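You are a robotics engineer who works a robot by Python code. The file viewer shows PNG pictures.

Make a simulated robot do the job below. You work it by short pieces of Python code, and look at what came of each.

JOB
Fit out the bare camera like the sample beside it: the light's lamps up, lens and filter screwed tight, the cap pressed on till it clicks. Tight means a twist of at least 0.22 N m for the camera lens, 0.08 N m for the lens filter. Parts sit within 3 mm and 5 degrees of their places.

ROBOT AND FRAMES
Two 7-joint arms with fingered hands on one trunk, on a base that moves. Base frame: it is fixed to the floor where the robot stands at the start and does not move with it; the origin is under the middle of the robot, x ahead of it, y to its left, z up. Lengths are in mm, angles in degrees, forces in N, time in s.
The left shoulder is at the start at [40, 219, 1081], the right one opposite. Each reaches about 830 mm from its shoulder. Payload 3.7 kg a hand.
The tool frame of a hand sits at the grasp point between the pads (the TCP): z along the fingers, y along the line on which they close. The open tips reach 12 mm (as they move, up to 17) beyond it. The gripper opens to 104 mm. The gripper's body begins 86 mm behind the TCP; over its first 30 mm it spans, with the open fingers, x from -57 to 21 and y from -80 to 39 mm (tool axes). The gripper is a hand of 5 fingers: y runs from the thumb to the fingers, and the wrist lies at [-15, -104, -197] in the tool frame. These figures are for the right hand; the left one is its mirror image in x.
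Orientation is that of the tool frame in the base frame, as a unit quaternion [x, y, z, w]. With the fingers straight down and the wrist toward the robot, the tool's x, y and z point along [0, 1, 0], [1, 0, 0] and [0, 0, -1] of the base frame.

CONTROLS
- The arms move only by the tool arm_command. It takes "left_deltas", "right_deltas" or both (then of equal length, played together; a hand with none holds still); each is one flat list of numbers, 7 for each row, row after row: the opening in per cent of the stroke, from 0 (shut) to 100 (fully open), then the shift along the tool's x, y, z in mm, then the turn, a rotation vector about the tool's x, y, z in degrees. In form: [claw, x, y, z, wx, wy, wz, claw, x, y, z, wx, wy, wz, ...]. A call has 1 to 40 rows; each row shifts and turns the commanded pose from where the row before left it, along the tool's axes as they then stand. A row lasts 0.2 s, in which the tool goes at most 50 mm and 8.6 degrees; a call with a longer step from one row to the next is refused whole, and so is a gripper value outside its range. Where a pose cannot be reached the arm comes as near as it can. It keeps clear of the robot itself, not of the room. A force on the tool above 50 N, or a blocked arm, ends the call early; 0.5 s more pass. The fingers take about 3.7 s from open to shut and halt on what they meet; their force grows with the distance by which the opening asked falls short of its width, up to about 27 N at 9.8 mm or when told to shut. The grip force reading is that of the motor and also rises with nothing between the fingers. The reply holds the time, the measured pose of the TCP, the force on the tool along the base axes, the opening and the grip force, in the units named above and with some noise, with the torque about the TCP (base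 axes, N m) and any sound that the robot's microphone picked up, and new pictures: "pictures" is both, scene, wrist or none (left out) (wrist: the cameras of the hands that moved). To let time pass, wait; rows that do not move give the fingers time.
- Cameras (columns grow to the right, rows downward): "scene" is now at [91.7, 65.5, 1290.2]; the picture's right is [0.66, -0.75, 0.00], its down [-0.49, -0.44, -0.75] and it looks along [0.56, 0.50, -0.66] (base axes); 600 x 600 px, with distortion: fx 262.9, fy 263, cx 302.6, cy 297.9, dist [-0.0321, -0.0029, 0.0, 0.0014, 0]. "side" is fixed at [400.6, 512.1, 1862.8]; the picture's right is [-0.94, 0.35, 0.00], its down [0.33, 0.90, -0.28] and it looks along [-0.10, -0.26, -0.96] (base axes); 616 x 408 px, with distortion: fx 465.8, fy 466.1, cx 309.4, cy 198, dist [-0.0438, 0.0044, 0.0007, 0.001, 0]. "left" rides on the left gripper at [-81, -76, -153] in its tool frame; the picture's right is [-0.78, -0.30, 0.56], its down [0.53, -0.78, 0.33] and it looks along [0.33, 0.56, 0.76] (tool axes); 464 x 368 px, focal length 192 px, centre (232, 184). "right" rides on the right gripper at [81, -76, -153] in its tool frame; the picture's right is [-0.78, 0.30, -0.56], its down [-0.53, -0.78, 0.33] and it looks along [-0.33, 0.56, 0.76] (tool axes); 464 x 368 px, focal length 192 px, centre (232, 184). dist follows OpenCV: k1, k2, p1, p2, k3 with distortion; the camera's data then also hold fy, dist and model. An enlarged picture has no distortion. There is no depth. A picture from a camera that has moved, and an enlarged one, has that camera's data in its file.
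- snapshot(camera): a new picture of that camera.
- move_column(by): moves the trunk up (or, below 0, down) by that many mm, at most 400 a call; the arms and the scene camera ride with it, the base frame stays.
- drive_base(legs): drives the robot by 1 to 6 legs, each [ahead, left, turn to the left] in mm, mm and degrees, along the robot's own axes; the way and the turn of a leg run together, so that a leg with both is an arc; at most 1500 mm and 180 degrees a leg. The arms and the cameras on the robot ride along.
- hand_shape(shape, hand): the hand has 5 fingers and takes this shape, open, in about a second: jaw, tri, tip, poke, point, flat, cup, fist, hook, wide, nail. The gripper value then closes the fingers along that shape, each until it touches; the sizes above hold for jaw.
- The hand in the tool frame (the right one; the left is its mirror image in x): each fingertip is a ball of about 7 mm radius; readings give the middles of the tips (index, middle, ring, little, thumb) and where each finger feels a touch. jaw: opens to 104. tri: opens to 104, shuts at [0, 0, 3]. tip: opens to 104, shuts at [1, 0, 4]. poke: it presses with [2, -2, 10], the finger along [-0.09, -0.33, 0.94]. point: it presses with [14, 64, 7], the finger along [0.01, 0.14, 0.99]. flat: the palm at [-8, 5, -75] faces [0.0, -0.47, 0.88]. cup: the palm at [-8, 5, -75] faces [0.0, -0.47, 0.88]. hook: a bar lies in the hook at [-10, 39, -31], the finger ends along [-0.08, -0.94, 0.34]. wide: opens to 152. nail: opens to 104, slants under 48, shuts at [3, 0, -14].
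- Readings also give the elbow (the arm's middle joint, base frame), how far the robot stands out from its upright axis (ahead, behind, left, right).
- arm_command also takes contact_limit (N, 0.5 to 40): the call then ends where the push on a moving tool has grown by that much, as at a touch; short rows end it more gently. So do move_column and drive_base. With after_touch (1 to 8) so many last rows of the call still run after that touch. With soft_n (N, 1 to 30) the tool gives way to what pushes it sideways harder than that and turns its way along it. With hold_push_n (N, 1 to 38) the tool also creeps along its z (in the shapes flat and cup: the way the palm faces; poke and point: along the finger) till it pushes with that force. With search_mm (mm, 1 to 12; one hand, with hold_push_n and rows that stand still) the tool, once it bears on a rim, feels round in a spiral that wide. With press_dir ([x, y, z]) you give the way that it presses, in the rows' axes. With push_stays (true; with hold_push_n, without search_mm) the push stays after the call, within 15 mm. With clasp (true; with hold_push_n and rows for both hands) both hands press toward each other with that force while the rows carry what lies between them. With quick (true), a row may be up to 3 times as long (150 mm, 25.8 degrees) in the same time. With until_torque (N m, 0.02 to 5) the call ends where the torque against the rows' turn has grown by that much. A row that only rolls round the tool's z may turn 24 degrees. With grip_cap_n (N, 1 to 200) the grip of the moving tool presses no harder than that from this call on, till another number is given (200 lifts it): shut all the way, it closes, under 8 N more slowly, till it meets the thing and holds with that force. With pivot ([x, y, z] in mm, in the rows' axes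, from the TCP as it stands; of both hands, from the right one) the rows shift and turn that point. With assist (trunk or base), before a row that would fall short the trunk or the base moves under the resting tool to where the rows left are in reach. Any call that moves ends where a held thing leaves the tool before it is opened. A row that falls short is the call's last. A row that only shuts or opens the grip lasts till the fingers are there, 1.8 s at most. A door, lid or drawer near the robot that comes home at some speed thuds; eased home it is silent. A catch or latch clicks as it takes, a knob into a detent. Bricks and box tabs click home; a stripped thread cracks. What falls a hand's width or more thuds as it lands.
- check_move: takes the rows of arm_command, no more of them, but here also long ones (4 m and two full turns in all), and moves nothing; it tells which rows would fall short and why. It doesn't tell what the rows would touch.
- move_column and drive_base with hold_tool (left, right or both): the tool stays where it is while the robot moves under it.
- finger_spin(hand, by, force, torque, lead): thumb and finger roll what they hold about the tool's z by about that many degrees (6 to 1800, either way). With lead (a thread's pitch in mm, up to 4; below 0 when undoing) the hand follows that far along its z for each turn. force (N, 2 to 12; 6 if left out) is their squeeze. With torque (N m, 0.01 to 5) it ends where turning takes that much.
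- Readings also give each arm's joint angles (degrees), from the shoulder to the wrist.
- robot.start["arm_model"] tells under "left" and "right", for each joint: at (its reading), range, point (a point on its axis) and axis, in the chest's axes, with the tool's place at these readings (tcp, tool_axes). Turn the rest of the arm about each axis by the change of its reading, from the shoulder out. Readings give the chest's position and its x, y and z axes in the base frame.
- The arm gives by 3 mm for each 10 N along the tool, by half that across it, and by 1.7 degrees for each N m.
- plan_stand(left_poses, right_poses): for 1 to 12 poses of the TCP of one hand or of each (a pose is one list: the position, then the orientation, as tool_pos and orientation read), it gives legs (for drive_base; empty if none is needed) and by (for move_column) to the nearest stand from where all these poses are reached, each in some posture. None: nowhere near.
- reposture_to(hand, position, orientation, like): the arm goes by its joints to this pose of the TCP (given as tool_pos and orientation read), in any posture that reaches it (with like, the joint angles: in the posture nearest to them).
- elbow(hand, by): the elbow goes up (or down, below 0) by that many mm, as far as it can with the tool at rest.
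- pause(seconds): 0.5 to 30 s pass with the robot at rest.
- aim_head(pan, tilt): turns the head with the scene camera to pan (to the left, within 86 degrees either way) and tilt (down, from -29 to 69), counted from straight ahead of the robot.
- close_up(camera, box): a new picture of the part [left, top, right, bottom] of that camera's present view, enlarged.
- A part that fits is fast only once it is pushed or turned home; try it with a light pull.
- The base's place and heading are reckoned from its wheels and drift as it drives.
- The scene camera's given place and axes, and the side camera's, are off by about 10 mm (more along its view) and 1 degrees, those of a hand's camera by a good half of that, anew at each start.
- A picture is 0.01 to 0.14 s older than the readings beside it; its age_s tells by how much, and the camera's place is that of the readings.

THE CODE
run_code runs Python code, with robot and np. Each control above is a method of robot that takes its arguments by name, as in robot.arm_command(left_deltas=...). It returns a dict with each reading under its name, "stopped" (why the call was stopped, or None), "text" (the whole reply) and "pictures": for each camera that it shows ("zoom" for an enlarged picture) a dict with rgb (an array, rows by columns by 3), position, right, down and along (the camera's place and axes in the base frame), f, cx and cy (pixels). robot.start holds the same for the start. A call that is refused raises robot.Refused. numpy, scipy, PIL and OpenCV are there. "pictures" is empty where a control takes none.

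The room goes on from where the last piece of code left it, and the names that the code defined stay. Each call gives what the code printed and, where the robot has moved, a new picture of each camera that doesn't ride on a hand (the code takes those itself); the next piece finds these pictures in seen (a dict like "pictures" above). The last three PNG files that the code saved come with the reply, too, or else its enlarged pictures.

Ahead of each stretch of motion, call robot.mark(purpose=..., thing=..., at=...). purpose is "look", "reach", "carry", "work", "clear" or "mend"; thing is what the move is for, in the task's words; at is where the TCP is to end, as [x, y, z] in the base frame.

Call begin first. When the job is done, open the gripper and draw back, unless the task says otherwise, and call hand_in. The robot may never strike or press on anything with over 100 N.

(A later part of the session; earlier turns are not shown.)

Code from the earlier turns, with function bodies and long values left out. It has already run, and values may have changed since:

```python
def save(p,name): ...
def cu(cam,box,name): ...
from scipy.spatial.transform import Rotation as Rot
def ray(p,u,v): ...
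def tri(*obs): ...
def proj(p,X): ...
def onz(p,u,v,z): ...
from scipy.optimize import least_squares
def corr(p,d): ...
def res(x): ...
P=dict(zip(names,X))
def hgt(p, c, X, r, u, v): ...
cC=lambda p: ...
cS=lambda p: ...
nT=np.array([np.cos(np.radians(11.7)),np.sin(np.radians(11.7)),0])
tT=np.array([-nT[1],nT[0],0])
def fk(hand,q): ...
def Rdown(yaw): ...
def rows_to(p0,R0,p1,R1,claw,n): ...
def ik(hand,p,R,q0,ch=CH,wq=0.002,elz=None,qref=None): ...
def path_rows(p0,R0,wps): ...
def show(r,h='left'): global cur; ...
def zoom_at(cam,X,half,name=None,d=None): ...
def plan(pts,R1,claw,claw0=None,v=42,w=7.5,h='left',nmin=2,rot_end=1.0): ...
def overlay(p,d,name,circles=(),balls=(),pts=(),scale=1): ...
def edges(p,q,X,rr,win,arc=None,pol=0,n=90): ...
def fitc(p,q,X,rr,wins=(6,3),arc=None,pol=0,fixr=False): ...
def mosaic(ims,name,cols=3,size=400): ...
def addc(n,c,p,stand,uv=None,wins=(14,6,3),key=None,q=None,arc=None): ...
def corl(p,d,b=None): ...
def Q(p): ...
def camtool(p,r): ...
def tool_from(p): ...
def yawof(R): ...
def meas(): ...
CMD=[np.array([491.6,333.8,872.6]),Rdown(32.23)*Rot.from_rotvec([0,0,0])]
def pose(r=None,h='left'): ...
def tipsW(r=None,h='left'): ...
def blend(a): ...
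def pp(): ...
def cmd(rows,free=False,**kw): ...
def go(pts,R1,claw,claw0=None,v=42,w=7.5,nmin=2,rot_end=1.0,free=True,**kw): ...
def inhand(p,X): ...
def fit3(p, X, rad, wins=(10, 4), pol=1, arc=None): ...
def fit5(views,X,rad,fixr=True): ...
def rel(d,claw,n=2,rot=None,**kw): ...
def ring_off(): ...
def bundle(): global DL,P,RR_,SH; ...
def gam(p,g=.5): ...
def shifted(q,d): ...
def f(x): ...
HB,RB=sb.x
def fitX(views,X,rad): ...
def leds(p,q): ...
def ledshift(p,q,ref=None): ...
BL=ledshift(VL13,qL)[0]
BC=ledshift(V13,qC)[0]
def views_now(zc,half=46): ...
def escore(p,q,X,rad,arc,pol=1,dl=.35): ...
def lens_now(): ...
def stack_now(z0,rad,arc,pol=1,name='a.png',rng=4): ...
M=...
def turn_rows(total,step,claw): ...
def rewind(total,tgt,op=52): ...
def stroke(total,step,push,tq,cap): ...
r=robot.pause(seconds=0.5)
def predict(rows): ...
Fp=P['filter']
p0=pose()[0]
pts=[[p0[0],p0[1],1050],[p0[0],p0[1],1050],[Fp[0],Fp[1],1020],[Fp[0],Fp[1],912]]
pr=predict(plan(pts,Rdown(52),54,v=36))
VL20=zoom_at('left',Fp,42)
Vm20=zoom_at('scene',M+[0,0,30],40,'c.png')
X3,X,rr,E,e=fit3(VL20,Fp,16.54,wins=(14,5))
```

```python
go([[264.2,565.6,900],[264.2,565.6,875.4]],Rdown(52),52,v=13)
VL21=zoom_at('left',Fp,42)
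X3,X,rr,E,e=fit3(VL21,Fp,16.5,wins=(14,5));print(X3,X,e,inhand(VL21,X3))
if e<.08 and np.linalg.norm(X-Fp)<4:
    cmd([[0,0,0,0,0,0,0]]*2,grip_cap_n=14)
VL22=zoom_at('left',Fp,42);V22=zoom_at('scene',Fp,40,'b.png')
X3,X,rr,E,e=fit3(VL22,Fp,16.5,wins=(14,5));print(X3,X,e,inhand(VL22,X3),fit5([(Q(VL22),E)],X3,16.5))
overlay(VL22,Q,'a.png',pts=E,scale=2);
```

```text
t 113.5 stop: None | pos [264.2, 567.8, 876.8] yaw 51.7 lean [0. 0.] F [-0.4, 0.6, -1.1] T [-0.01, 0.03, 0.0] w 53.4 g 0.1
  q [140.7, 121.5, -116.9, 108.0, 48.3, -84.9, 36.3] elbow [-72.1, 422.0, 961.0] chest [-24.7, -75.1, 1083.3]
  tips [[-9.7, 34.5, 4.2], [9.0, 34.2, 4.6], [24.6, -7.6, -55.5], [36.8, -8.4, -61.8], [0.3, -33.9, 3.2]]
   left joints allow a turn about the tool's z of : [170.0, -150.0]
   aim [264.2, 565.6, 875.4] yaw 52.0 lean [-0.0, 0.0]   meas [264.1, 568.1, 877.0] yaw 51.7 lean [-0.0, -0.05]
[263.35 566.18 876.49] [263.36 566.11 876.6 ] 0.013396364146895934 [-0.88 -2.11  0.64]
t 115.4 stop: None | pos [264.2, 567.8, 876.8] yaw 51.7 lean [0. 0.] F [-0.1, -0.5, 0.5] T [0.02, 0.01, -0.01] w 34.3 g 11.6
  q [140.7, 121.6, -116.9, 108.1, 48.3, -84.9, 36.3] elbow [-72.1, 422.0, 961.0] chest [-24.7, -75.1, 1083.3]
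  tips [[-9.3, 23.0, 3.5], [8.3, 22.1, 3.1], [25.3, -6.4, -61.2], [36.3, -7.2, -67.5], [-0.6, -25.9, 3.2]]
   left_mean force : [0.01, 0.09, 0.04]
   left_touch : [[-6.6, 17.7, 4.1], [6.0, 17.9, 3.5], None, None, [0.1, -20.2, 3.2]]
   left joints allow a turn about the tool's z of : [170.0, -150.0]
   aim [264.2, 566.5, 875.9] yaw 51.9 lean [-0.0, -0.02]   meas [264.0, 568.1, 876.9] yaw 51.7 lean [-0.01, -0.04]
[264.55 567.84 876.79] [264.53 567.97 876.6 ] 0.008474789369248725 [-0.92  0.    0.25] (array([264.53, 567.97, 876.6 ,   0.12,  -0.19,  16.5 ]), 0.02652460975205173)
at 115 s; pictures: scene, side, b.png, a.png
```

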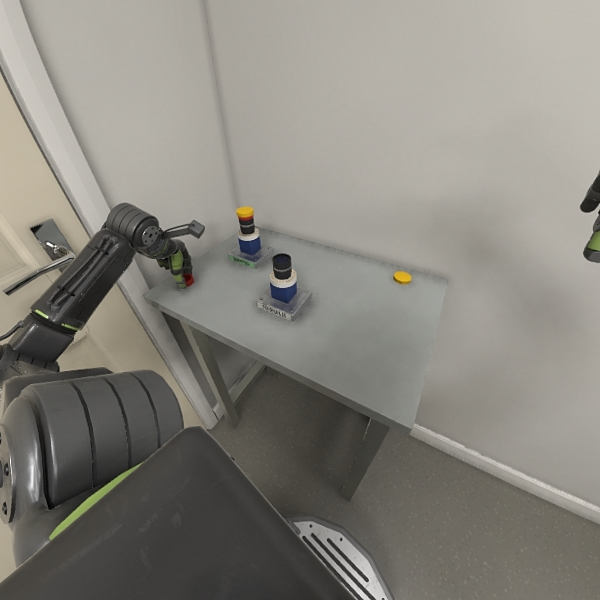

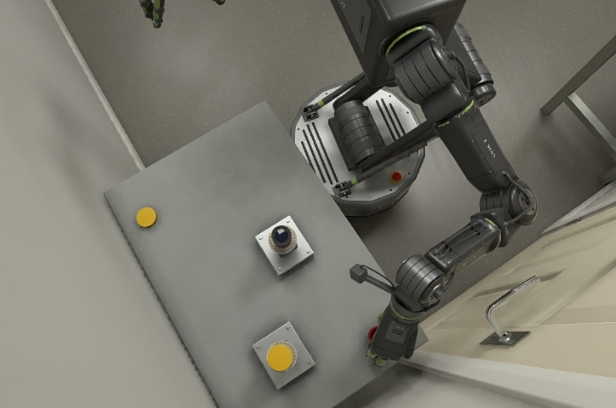

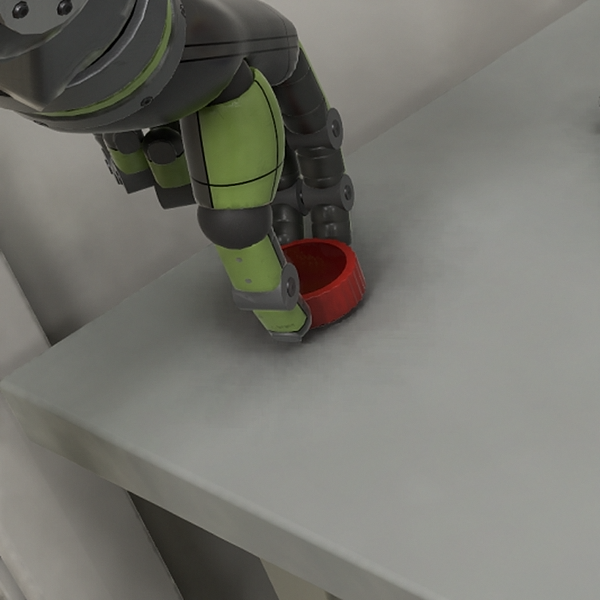

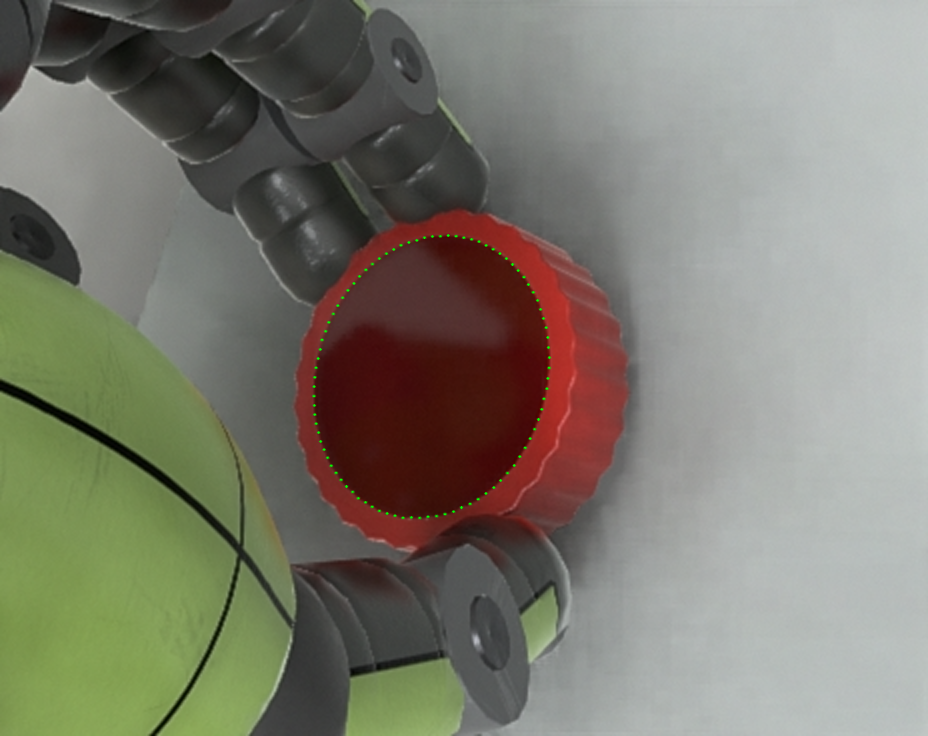

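```python
p0,R0=pose();filT=inhand(VL22,X3)
for y0 in(100,115,125):
    wps=[([p0[0],p0[1],1020],Rdown(70),0,2),([M[0],M[1],1015],Rdown(y0),0,3),([M[0],M[1],999],Rdown(y0),0,1)]+[([M[0],M[1],999],Rdown(y),0,1) for y in range(y0-20,-186,-20)]
    print(y0,robot.check_move(left_deltas=path_rows(p0,R0,wps))['text'][:260])
dc=ledshift(Vm20,Q(Vm20));qc=shifted(Q(Vm20),dc[0]-BC)
for z in(41,41.5,42):print(z,fitc(Vm20,qc,M+[0,0,z],19.47,(5,3),pol=1,arc=[(80,280)])[0]-M)
pts=[[p0[0],p0[1],1000],[p0[0]+10,p0[1]-60,1050],[M[0],M[1],1055],[M[0],M[1],1015]]
print(predict(plan(pts,Rdown(120),0,v=36,w=8)))
```

```text
100 every row is in reach
left fingertips at the last pose, as now bent (base frame): [[357.0, 331.0, 995.0], [358.0, 313.0, 996.0], [386.0, 296.0, 1061.0], [386.0, 285.0, 1067.0], [406.0, 321.0, 996.0]]
115 every row is in reach
left fingertips at the last pose, as now bent (base frame): [[358.0, 333.0, 995.0], [357.0, 315.0, 996.0], [384.0, 296.0, 1061.0], [383.0, 285.0, 1067.0], [406.0, 319.0, 996.0]]
125 every row is in reach
left fingertips at the last pose, as now bent (base frame): [[356.0, 329.0, 995.0], [358.0, 311.0, 996.0], [389.0, 297.0, 1061.0], [390.0, 286.0, 1067.0], [406.0, 324.0, 996.0]]
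41 [ 0.84  0.55 41.  ]
41.5 [ 0.31 -0.01 41.5 ]
42 [-0.22 -0.57 42.  ]
[[ 264.  566.  890.  -69.  425.  967.   19.  431.    0.]
 [ 265.  564.  910.  -60.  431.  975.   28.  434.    0.]
 [ 266.  560.  934.  -49.  438.  988.   41.  439.    0.]
 [ 269.  549.  961.  -34.  446. 1005.   57.  444.    0.]
 [ 276.  532.  986.  -16.  453. 1027.   76.  447.    0.]
 [ 286.  507. 1007.   -4.  459. 1071.   89.  450.    0.]
 [ 299.  479. 1021.   10.  457. 1126.  103.  446.    0.]
 [ 313.  449. 1031.   25.  437. 1202.  113.  423.    0.]
 [ 328.  419. 1037.   53.  416. 1241.  137.  397.    0.]
 [ 342.  391. 1038.   82.  395. 1265.  161.  370.    0.]
 [ 356.  366. 1037.  109.  375. 1280.  183.  345.    0.]
 [ 367.  344. 1033.  132.  357. 1287.  201.  323.    0.]
 [ 376.  328. 1026.  150.  344. 1290.  216.  306.    0.]
 [ 380.  321. 1015.  160.  339. 1288.  225.  299.    0.]]
at 115 s; pictures: scene, side
```

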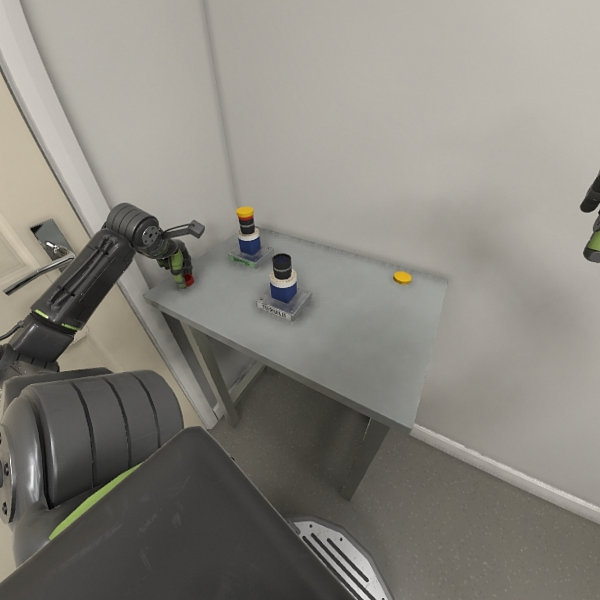

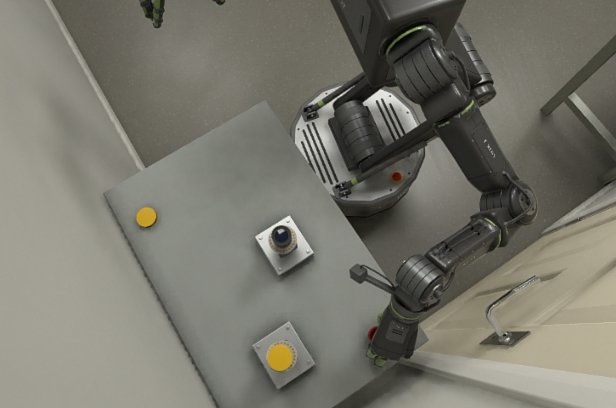

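```python
LT=M+[0,0,41.65]
robot.mark(purpose='carry',thing='lens filter',at=[float(M[0]),float(M[1]),999])
go(pts,Rdown(120),0,v=34,w=7)
VL23=zoom_at('left',LT+[0,0,5],48);V23=zoom_at('scene',LT,40)
t,R=meas();ft=t+R.apply(filT);cs=[(LT,19.47),(ft,16.5),(ft-[0,0,12],20),(ft-[0,0,17],16.8)]
overlay(gam(VL23,.7),Q,'a.png',circles=cs,scale=2);overlay(gam(V23,.7),Q,'b.png',circles=cs,scale=1.6);
```

```text
t 120.7 stop: None | pos [378.7, 322.1, 1014.7] yaw 119.7 lean [ 0.09 -0.33] F [-0.2, 1.4, 0.0] T [-0.03, 0.01, -0.01] w 32.6 g 14.0
  q [-29.6, 141.2, 24.8, 98.5, 112.1, -102.4, 146.9] elbow [156.1, 337.5, 1295.3] chest [-21.7, -76.2, 1083.8]
  tips [[-9.3, 23.0, 3.5], [8.3, 22.1, 3.1], [25.5, -5.0, -66.5], [36.5, -6.4, -70.3], [0.2, -25.7, 3.1]]
   left_touch : [[-7.3, 18.0, 4.0], [6.5, 17.9, 3.8], None, None, [0.5, -19.5, 2.9]]
   left joints allow a turn about the tool's z of : [300.0, -40.0]
   aim [380.0, 321.4, 1015.0] yaw 120.0 lean [-0.0, 0.0]   meas [378.9, 322.3, 1014.8] yaw 119.7 lean [0.08, -0.25]
at 121 s; pictures: scene, side, a.png, b.png
```

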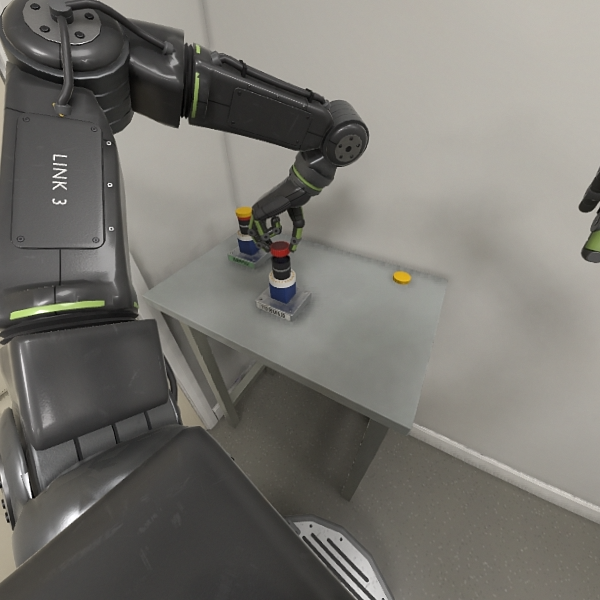

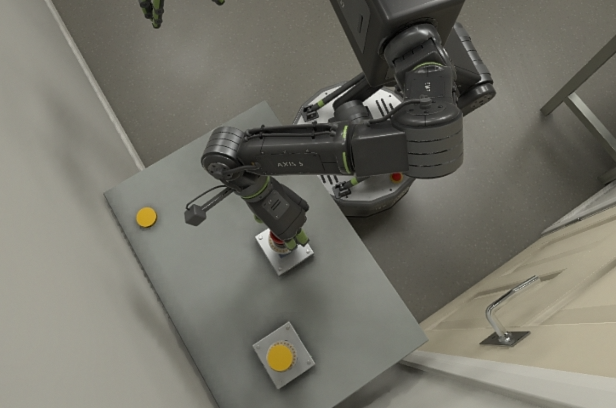

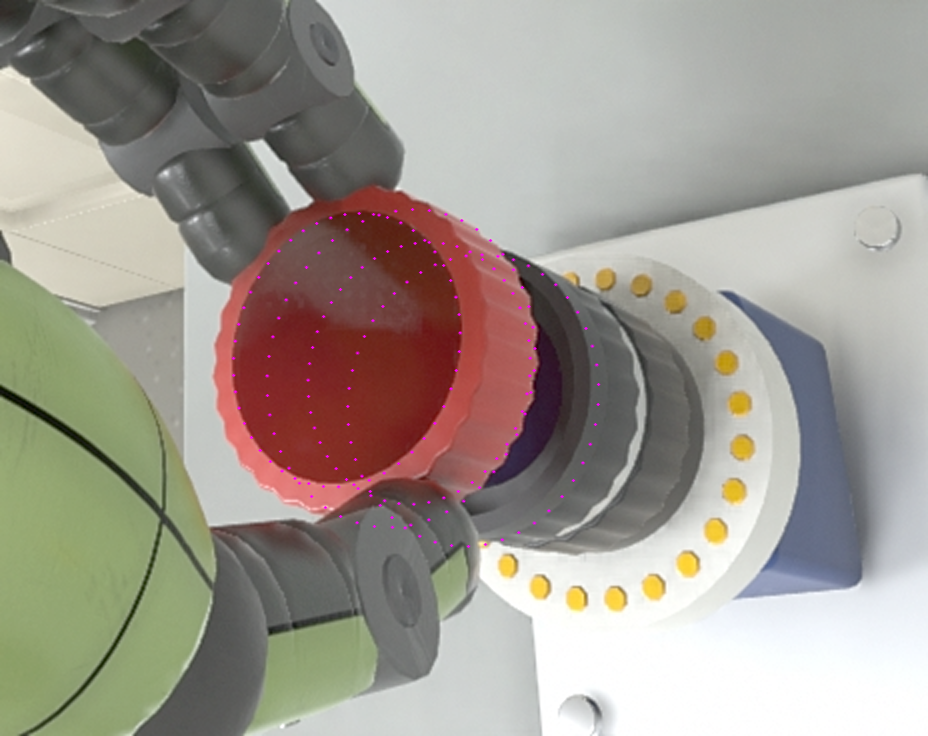

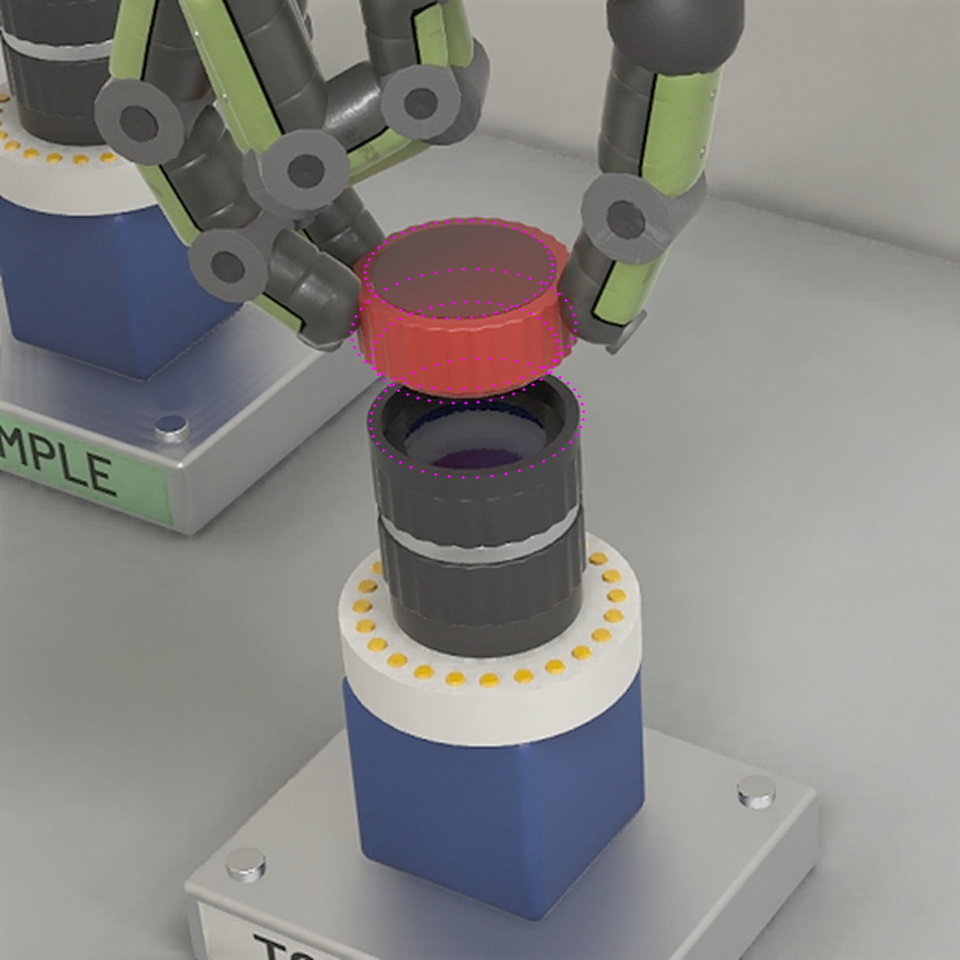

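```python
def redness(p):
    q=dict(p);a=p['rgb'].astype(float);g=np.clip(a[...,0]*1.2-0.2*a[...,1],0,255);q['rgb']=np.stack([g]*3,-1).astype(np.uint8);return q
LF=M+[0,0,-0.35]
def refviews(zc):
    pl=zoom_at('left',M+[0,0,zc],50);pc=zoom_at('scene',M+[0,0,zc],40);out=[]
    for p,arc in((pl,[(-60,60)]),(pc,[(-80,80)])):
        q=Q(p);q=shifted(q,ledshift(p,q)[0]-(BL if p is pl else BC))
        X,_,E,e=fitc(p,q,LF,RB,(6,4,3),pol=1,fixr=True,arc=arc);out+=[p,shifted(q,LF-X),E]
    return out
def held_now(T,rad,prep,pol,arcL=None,arcC=None,zc=42):
    pl,ql,E0,pc,qc,E1=refviews(zc);t,R=tool_from(pl);t=t+ql['position']-Q(pl)['position']
    b0,rr,E2,e1=fitc(prep(pl),ql,t+R.apply(T),rad,(10,4,3),pol=pol,arc=arcL)
    u=(ql['position']-LF);u/=u[2];ss=np.arange(-5,5.1,.25)
    s=ss[np.argmax([escore(prep(pc),qc,b0+s*u,rad,arcC or [(0,360)],pol) for s in ss])]
    _,_,E3,_=fitc(prep(pc),qc,b0+s*u,rad,(5,3),pol=pol,fixr=True,arc=arcC)
    def f(x):return np.concatenate([[np.linalg.norm(onz(q,a,b,x[2])[:2]-x[:2])-rad for a,b in E] for q,E in((shifted(ql,x[3]*u),E2),(qc,E3))])
    so=least_squares(f,np.r_[b0+s*u,s],loss='cauchy',f_scale=.15);b=so.x[:3]
    print('  held-LT',b-LT,'slide',round(so.x[3],2),'res',np.median(np.abs(so.fun)).round(3),'tilt',fit5([(ql,E2)],b0,rad)[0][3:5],'in hand',R.inv().apply(b-t-so.x[3]*u))
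    ql=shifted(ql,so.x[3]*u)
    for p,q,arc in((pl,ql,[(-50,50)]),(pc,qc,[(-100,100)])):
        try:print('   lens rim',fitc(gam(p),q,LT,17.02,(4,3),pol=1,fixr=True,arc=arc)[0]-LT,end='')
        except Exception as ex:pass
    print()
    mosaic([overlay(gam(pl,.7),None,None,pts=np.r_[E0,E2]),overlay(gam(pc,.7),None,None,pts=np.r_[E1,E3])],'a.png',2,700)
    return b-LT
d=held_now(filT,16.5,redness,1)
```

```text
held-LT [ 0.57  0.4  30.04] slide -1.8 res 0.087 tilt [0.98 0.76] in hand [-1.48 -0.58 -0.97]
   lens rim [-0.24  0.07  0.  ]   lens rim [-0.   -0.01  0.  ]
at 121 s; pictures: a.png
```

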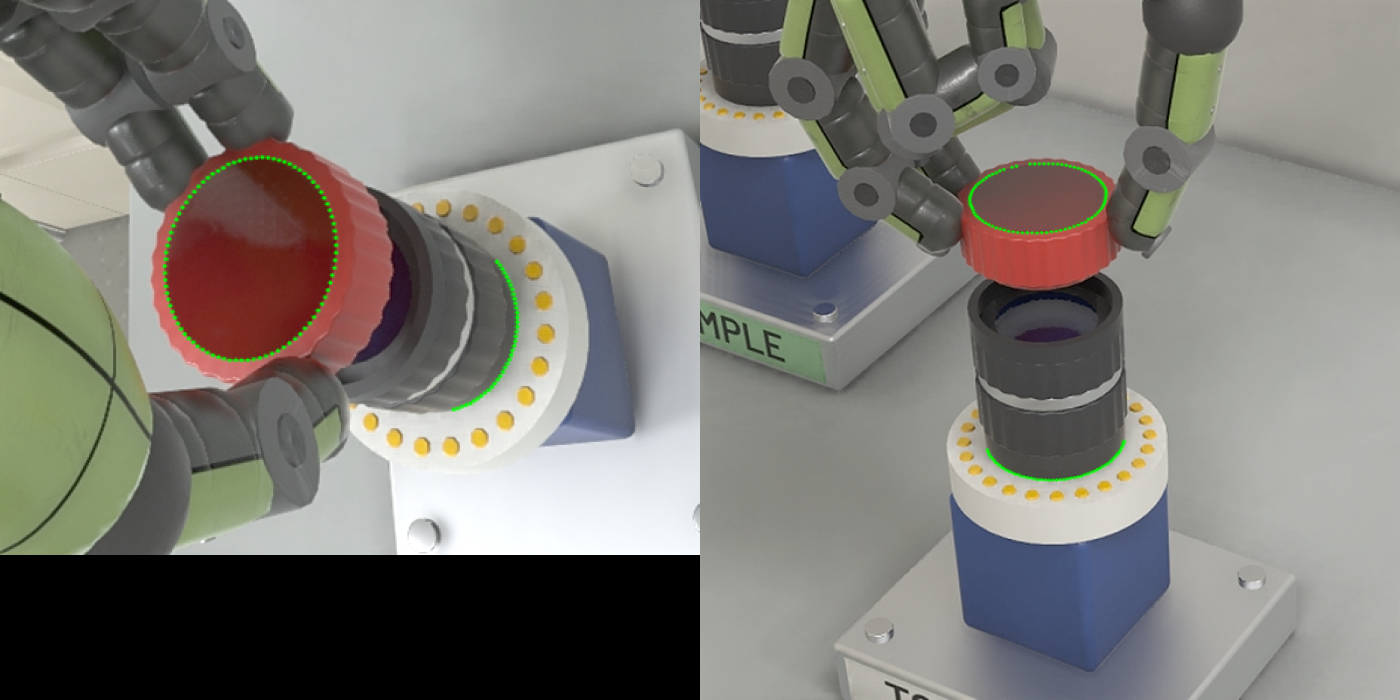

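```python
filT=np.array([-1.48,-.58,-.97])
rel([-0.3,-0.2,-10.5],0,3)
d=held_now(filT,16.5,redness,1)
off=d[:2]-np.array([.25,.2])
if np.linalg.norm(off)<2.5:
    cmd([[0,*CMD[1].inv().apply([-.85*off[0],-.85*off[1],-1.0]),0,0,0]]+[[0,0,0,1.0,0,0,0]]*8,contact_limit=3)
    d=held_now(filT,16.5,redness,1)
```

```text
t 122.1 stop: None | pos [378.6, 320.9, 1004.3] yaw 119.5 lean [ 0.17 -0.19] F [-0.7, 1.3, 0.7] T [-0.01, 0.02, 0.02] w 32.6 g 13.9
  q [-30.6, 141.0, 24.5, 99.2, 111.7, -101.1, 147.8] elbow [157.8, 338.0, 1293.9] chest [-21.7, -76.3, 1083.8]
  tips [[-9.3, 23.0, 3.5], [8.3, 22.1, 3.1], [25.5, -5.0, -66.5], [36.5, -6.4, -70.3], [0.2, -25.7, 3.1]]
   left_touch : [[-7.1, 18.3, 3.5], [6.9, 17.5, 2.8], None, None, [0.4, -20.5, 2.6]]
   left joints allow a turn about the tool's z of : [300.0, -40.0]
   aim [379.3, 321.5, 1004.4] yaw 119.9 lean [0.03, -0.09]   meas [379.0, 321.4, 1004.3] yaw 119.6 lean [0.12, -0.22]
  held-LT [ 0.74  0.2  20.13] slide -0.74 res 0.088 tilt [0.9  0.73] in hand [-1.28 -0.33 -0.6 ]
   lens rim [ 0.46 -0.63  0.  ]   lens rim [0.04 0.01 0.  ]
t 124.1 stop: stopped in row 7 (left hand): the force on the tool changed by as much as was asked; the commanded pose now lies on the row's line, as far along as the tool got | pos [379.2, 321.3, 999.6] yaw 119.7 lean [0.02 0.36] F [-0.9, -0.1, 1.4] T [0.01, -0.04, -0.01] w 33.2 g 14.0
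  q [-31.0, 141.2, 24.3, 99.8, 111.3, -100.6, 148.6] elbow [159.3, 333.7, 1294.2] chest [-22.1, -76.7, 1083.8]
  tips [[-9.3, 23.0, 3.5], [8.3, 22.1, 3.1], [25.5, -5.0, -66.5], [36.5, -6.4, -70.3], [0.2, -25.7, 3.1]]
   left_touch : [[-7.4, 18.0, 4.1], [7.3, 18.4, 3.2], None, None, [0.5, -21.1, 3.3]]
   left joints allow a turn about the tool's z of : [230.0, -40.0]
   stopped in row 7 (left hand) : the force on the tool changed by as much as was asked; the commanded pose now lies on the row's line, as far along as the tool got
   aim [379.4, 321.4, 999.2] yaw 119.7 lean [0.02, 0.4]   meas [379.3, 321.3, 999.6] yaw 119.7 lean [0.02, 0.4]
  held-LT [-0.09  0.01 15.46] slide -0.68 res 0.079 tilt [ 0.36 -0.04] in hand [-1.11 -0.26 -0.57]
   lens rim [ 0.29 -0.28  0.  ]   lens rim [-1.7  -1.75  0.  ]
at 124 s; pictures: scene, side, a.png
```

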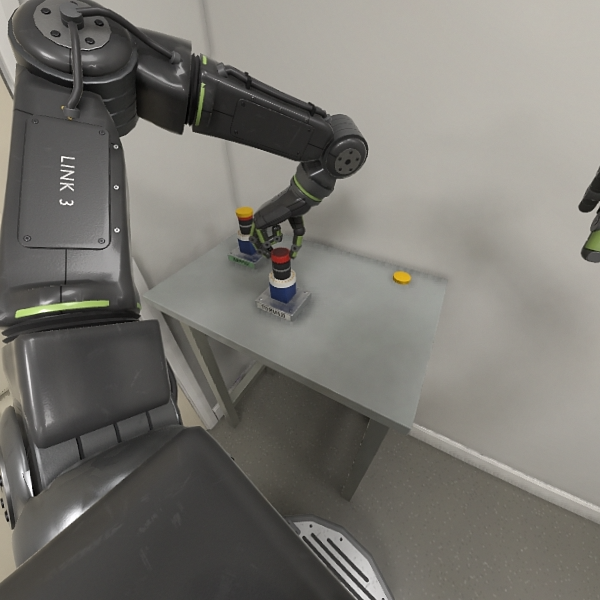

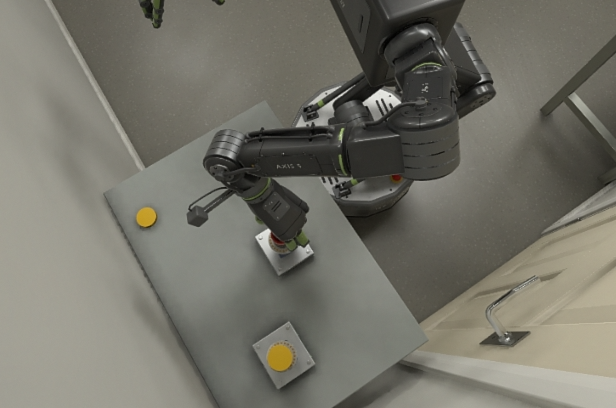

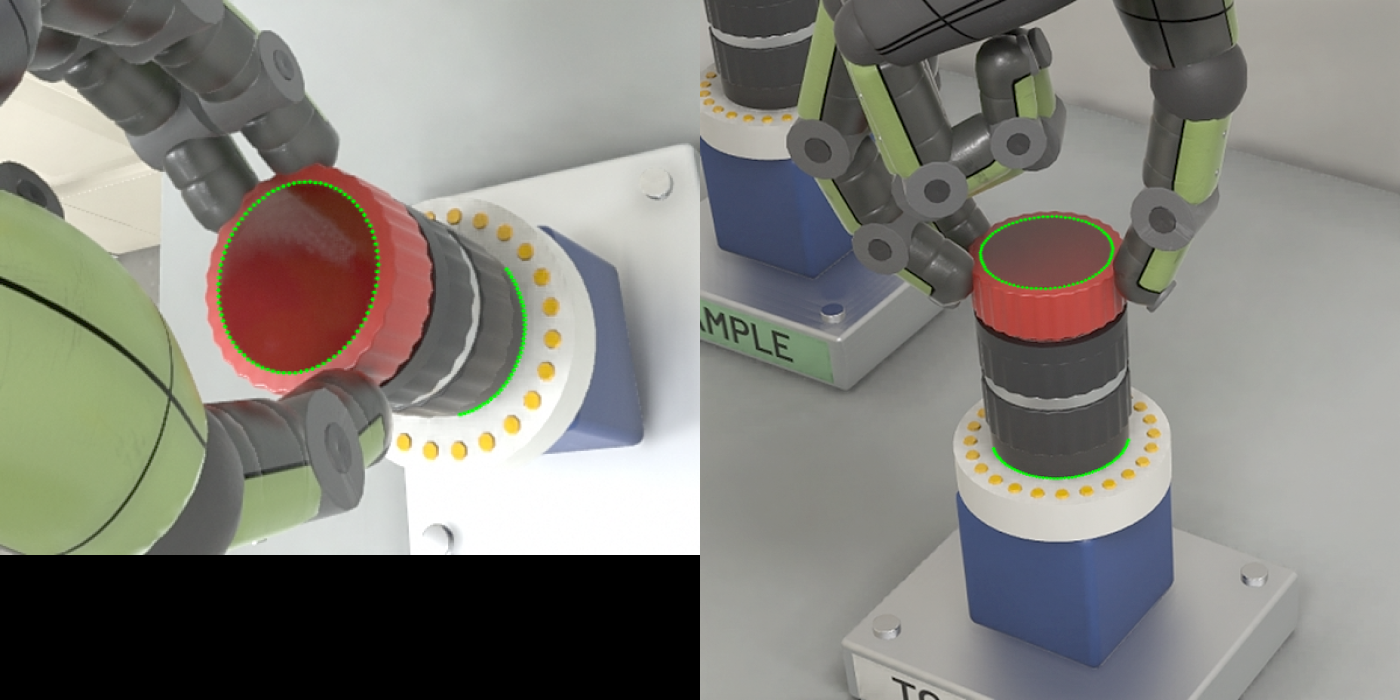

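```python
def filt_now():
    pl,ql,E0,pc,qc,E1=refviews(42);out=[];Es=[]
    for p,q in((pl,ql),(pc,qc)):
        zs=np.arange(10,18,.1);rp=redness(p);z=zs[np.argmax([escore(rp,q,LT+[0,0,z],16.5,[(0,360)],1) for z in zs])]
        X,rr,E,e=fitc(rp,q,LT+[0,0,z],16.5,(4,3),pol=1,fixr=True);Es.append(E);print('  filter top',X-LT,round(e,2),end='')
    print('  tilt',fit5([(ql,Es[0])],X,16.5)[0][3:5])
    mosaic([overlay(gam(pl,.7),None,None,pts=np.r_[E0,Es[0]]),overlay(gam(pc,.7),None,None,pts=np.r_[E1,Es[1]])],'a.png',2,700)
robot.mark(purpose='work',thing='lens filter',at=[379.5,321.3,997])
rows=turn_rows(288,10,0)
c=robot.check_move(left_deltas=[float(x) for x in np.ravel(rows)])['text'];assert 'every row is in reach' in c,c
r=cmd(rows,hold_push_n=3.5,until_torque=0.09)
filt_now()
```

```text
t 130.5 stop: None | pos [378.8, 320.2, 997.8] yaw -168.4 lean [ 0. -0.] F [0.6, -2.0, 3.1] T [0.01, -0.03, 0.03] w 33.8 g 13.8
  q [132.7, 46.9, -142.3, 72.9, 136.8, -116.3, -155.0] elbow [193.2, 364.6, 1224.1] chest [-24.0, -77.1, 1083.4]
  tips [[-8.8, 21.7, 4.0], [9.0, 21.5, 2.7], [25.5, -5.0, -66.5], [36.5, -6.4, -70.3], [1.0, -25.7, 2.2]]
   left_touch : [[-8.4, 19.2, 4.4], [6.6, 17.5, 3.7], None, None, [0.6, -20.7, 1.6]]
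   left joints allow a turn about the tool's z of : [20.0, -320.0]
   aim [378.5, 320.5, 996.9] yaw -168.4 lean [0.07, -0.07]   meas [378.6, 320.2, 997.8] yaw -168.4 lean [0.07, -0.07]
  filter top [-0.16  0.04 15.  ] 0.06  filter top [-0.02 -0.01 14.8 ] 0.1  tilt [-0.02  0.35]
at 130 s; pictures: scene, side, a.png
```

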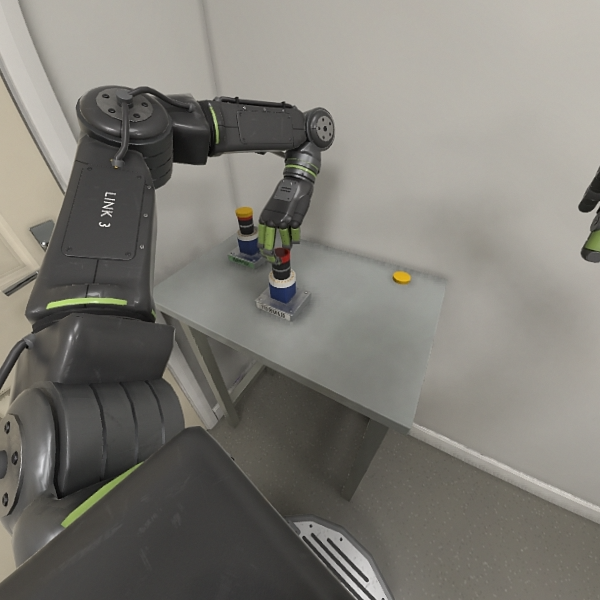

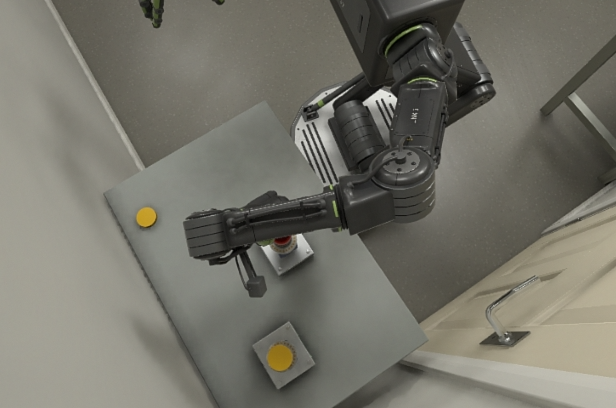

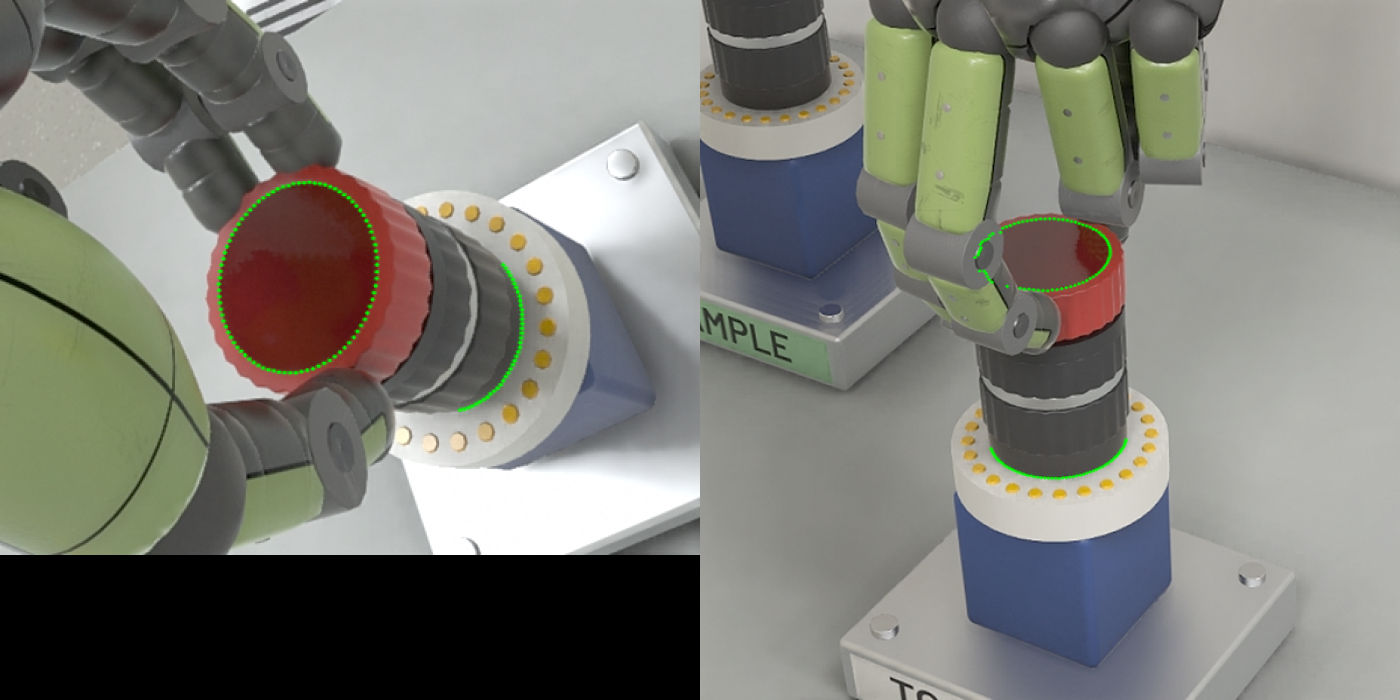

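```python
rewind(288,[379.3,320.7,998.0])
r=stroke(288,9,3,0.09,14)
filt_now()
```

```text
t 135.0 stop: None | pos [379.5, 321.5, 998.4] yaw 120.3 lean [0.08 0.14] F [-0.9, 0.0, 0.0] T [-0.02, -0.02, 0.02] w 53.9 g 0.0
  q [137.1, 50.5, -134.1, 99.5, 100.9, -115.4, 153.5] elbow [171.1, 376.1, 1231.5] chest [-21.8, -76.2, 1083.5]
  tips [[-9.2, 35.0, 4.0], [8.5, 34.3, 3.6], [25.4, -7.0, -54.3], [36.1, -7.9, -61.5], [-0.4, -35.3, 3.1]]
   left joints allow a turn about the tool's z of : [300.0, -30.0]
   aim [379.3, 320.7, 998.0] yaw 119.6 lean [0.07, -0.07]   meas [380.2, 321.6, 998.3] yaw 120.2 lean [0.11, 0.19]
t 136.7 stop: None | pos [379.8, 321.3, 998.2] yaw 119.8 lean [0.05 0.25] F [-0.1, 1.3, 0.5] T [0.01, 0.04, -0.01] w 34.2 g 10.7
  q [137.0, 50.5, -134.0, 99.5, 100.8, -115.4, 153.3] elbow [171.1, 376.1, 1231.5] chest [-21.8, -76.0, 1083.5]
  tips [[-8.6, 23.3, 3.6], [8.4, 23.7, 4.1], [25.1, -6.6, -61.8], [36.1, -6.4, -66.7], [0.3, -25.0, 3.2]]
   left_mean force : [-0.39, 0.38, 0.17]
   left_touch : [[-7.2, 18.6, 4.3], [6.6, 19.4, 3.4], None, None, [0.3, -19.7, 2.9]]
   left joints allow a turn about the tool's z of : [300.0, -30.0]
   aim [379.6, 321.0, 998.1] yaw 119.9 lean [0.08, 0.02]   meas [380.0, 321.1, 998.9] yaw 119.9 lean [0.04, 0.21]
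t 143.8 stop: None | pos [379.4, 322.5, 997.8] yaw -168.2 lean [ 0.11 -0.23] F [-0.9, 1.6, 1.9] T [0.02, -0.01, 0.02] w 33.2 g 14.6
  q [132.3, 46.8, -142.1, 72.6, 136.9, -116.3, -155.0] elbow [191.9, 363.2, 1224.7] chest [-21.9, -75.8, 1083.5]
  tips [[-8.6, 23.3, 3.6], [9.1, 23.4, 3.1], [24.8, -3.8, -66.1], [37.4, -5.0, -70.4], [0.3, -25.0, 3.2]]
   left_touch : [[-7.0, 17.1, 4.4], [7.3, 17.9, 3.2], None, None, [0.0, -20.8, 2.9]]
   left joints allow a turn about the tool's z of : [20.0, -320.0]
   aim [379.7, 321.5, 998.0] yaw -168.2 lean [0.06, -0.25]   meas [379.6, 321.7, 998.6] yaw -168.2 lean [0.06, -0.25]
  filter top [-0.15  0.12 15.1 ] 0.08  filter top [ 0.    0.05 14.1 ] 0.1  tilt [0.08 0.47]
at 144 s; pictures: scene, side, a.png
```

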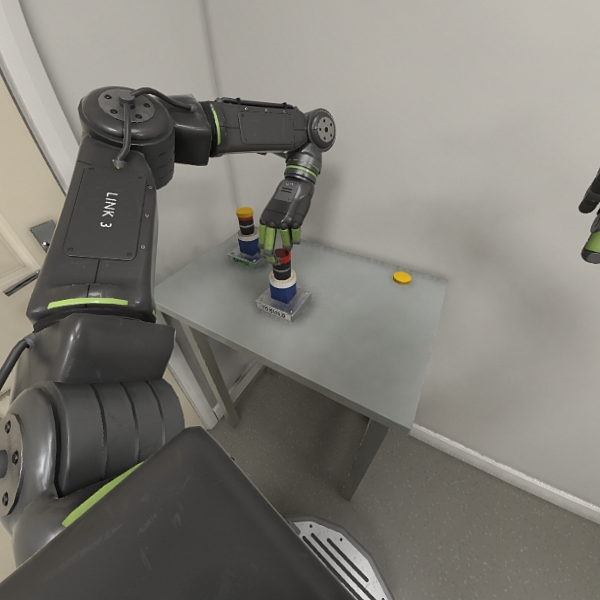

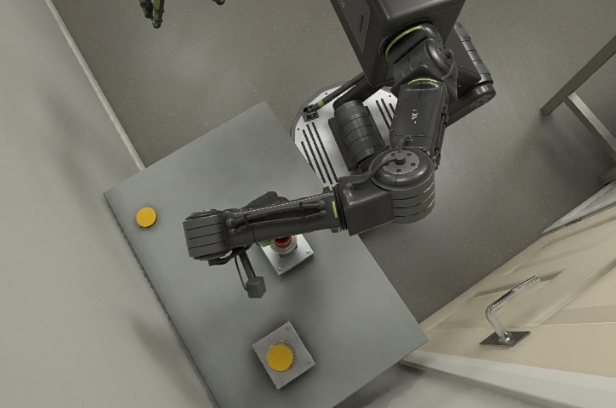

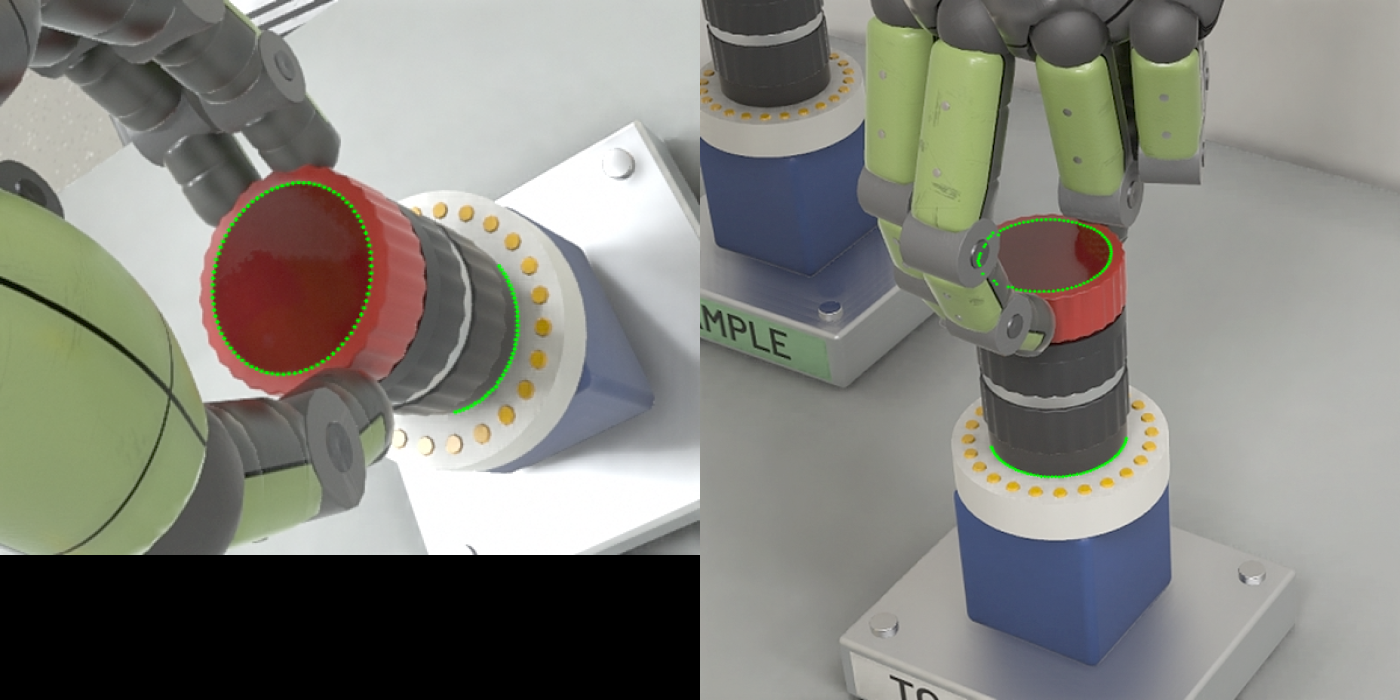

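```python
rewind(288,[379.3,320.8,997.6])
r=stroke(288,8,3,0.09,14)
filt_now()
```

```text
t 148.3 stop: None | pos [379.9, 320.5, 997.1] yaw 120.1 lean [0.22 0.06] F [0.0, -0.3, 0.0] T [-0.02, -0.01, 0.0] w 54.9 g 0.2
  q [136.7, 50.7, -133.9, 99.8, 100.7, -115.2, 153.8] elbow [167.6, 376.2, 1232.1] chest [-21.7, -76.2, 1083.7]
  tips [[-7.9, 34.3, 3.8], [9.3, 34.7, 2.9], [24.9, -7.0, -55.3], [36.5, -7.9, -61.4], [-0.4, -35.4, 2.7]]
   left joints allow a turn about the tool's z of : [300.0, -30.0]
   aim [379.3, 320.8, 997.6] yaw 119.8 lean [0.06, -0.25]   meas [381.0, 321.2, 997.1] yaw 120.1 lean [0.19, 0.12]
t 150.0 stop: None | pos [379.9, 320.5, 996.8] yaw 119.8 lean [0.05 0.25] F [0.1, 1.6, 1.1] T [0.0, 0.02, 0.01] w 34.8 g 9.8
  q [136.7, 50.7, -133.8, 99.8, 100.5, -115.2, 153.6] elbow [167.6, 376.2, 1232.1] chest [-21.9, -76.0, 1083.6]
  tips [[-8.1, 24.5, 4.2], [9.0, 23.9, 4.3], [25.5, -6.7, -59.9], [35.6, -7.7, -65.4], [0.1, -24.5, 2.5]]
   left_mean force : [-0.28, 0.64, 0.1]
   left_touch : [[-7.2, 18.8, 4.1], [6.3, 19.4, 3.8], None, None, [-0.1, -18.8, 3.3]]
   left joints allow a turn about the tool's z of : [300.0, -30.0]
   aim [379.9, 320.9, 997.4] yaw 119.9 lean [0.11, -0.12]   meas [379.6, 320.2, 996.6] yaw 119.8 lean [0.11, 0.2]
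t 157.9 stop: None | pos [381.0, 320.8, 995.3] yaw -168.2 lean [ 0.09 -0.07] F [1.0, 1.8, 2.1] T [-0.01, 0.01, 0.02] w 33.4 g 14.2
  q [131.7, 47.2, -141.1, 72.9, 136.2, -116.4, -154.4] elbow [192.8, 364.1, 1223.0] chest [-22.5, -75.5, 1084.5]
  tips [[-9.6, 22.7, 4.2], [8.2, 22.9, 3.7], [24.9, -4.4, -65.6], [37.1, -5.9, -69.6], [-1.8, -25.7, 3.0]]
   left_touch : [[-7.1, 19.4, 3.7], [6.7, 18.2, 3.2], None, None, [-1.0, -20.0, 2.4]]
   left joints allow a turn about the tool's z of : [20.0, -320.0]
   aim [380.6, 320.1, 994.9] yaw -168.2 lean [0.09, -0.07]   meas [380.8, 320.4, 995.5] yaw -168.2 lean [0.09, -0.07]
  filter top [-0.05  0.01 14.  ] 0.01  filter top [-0.02  0.08 13.5 ] 0.08  tilt [0.17 0.26]
at 158 s; pictures: scene, side, a.png
```

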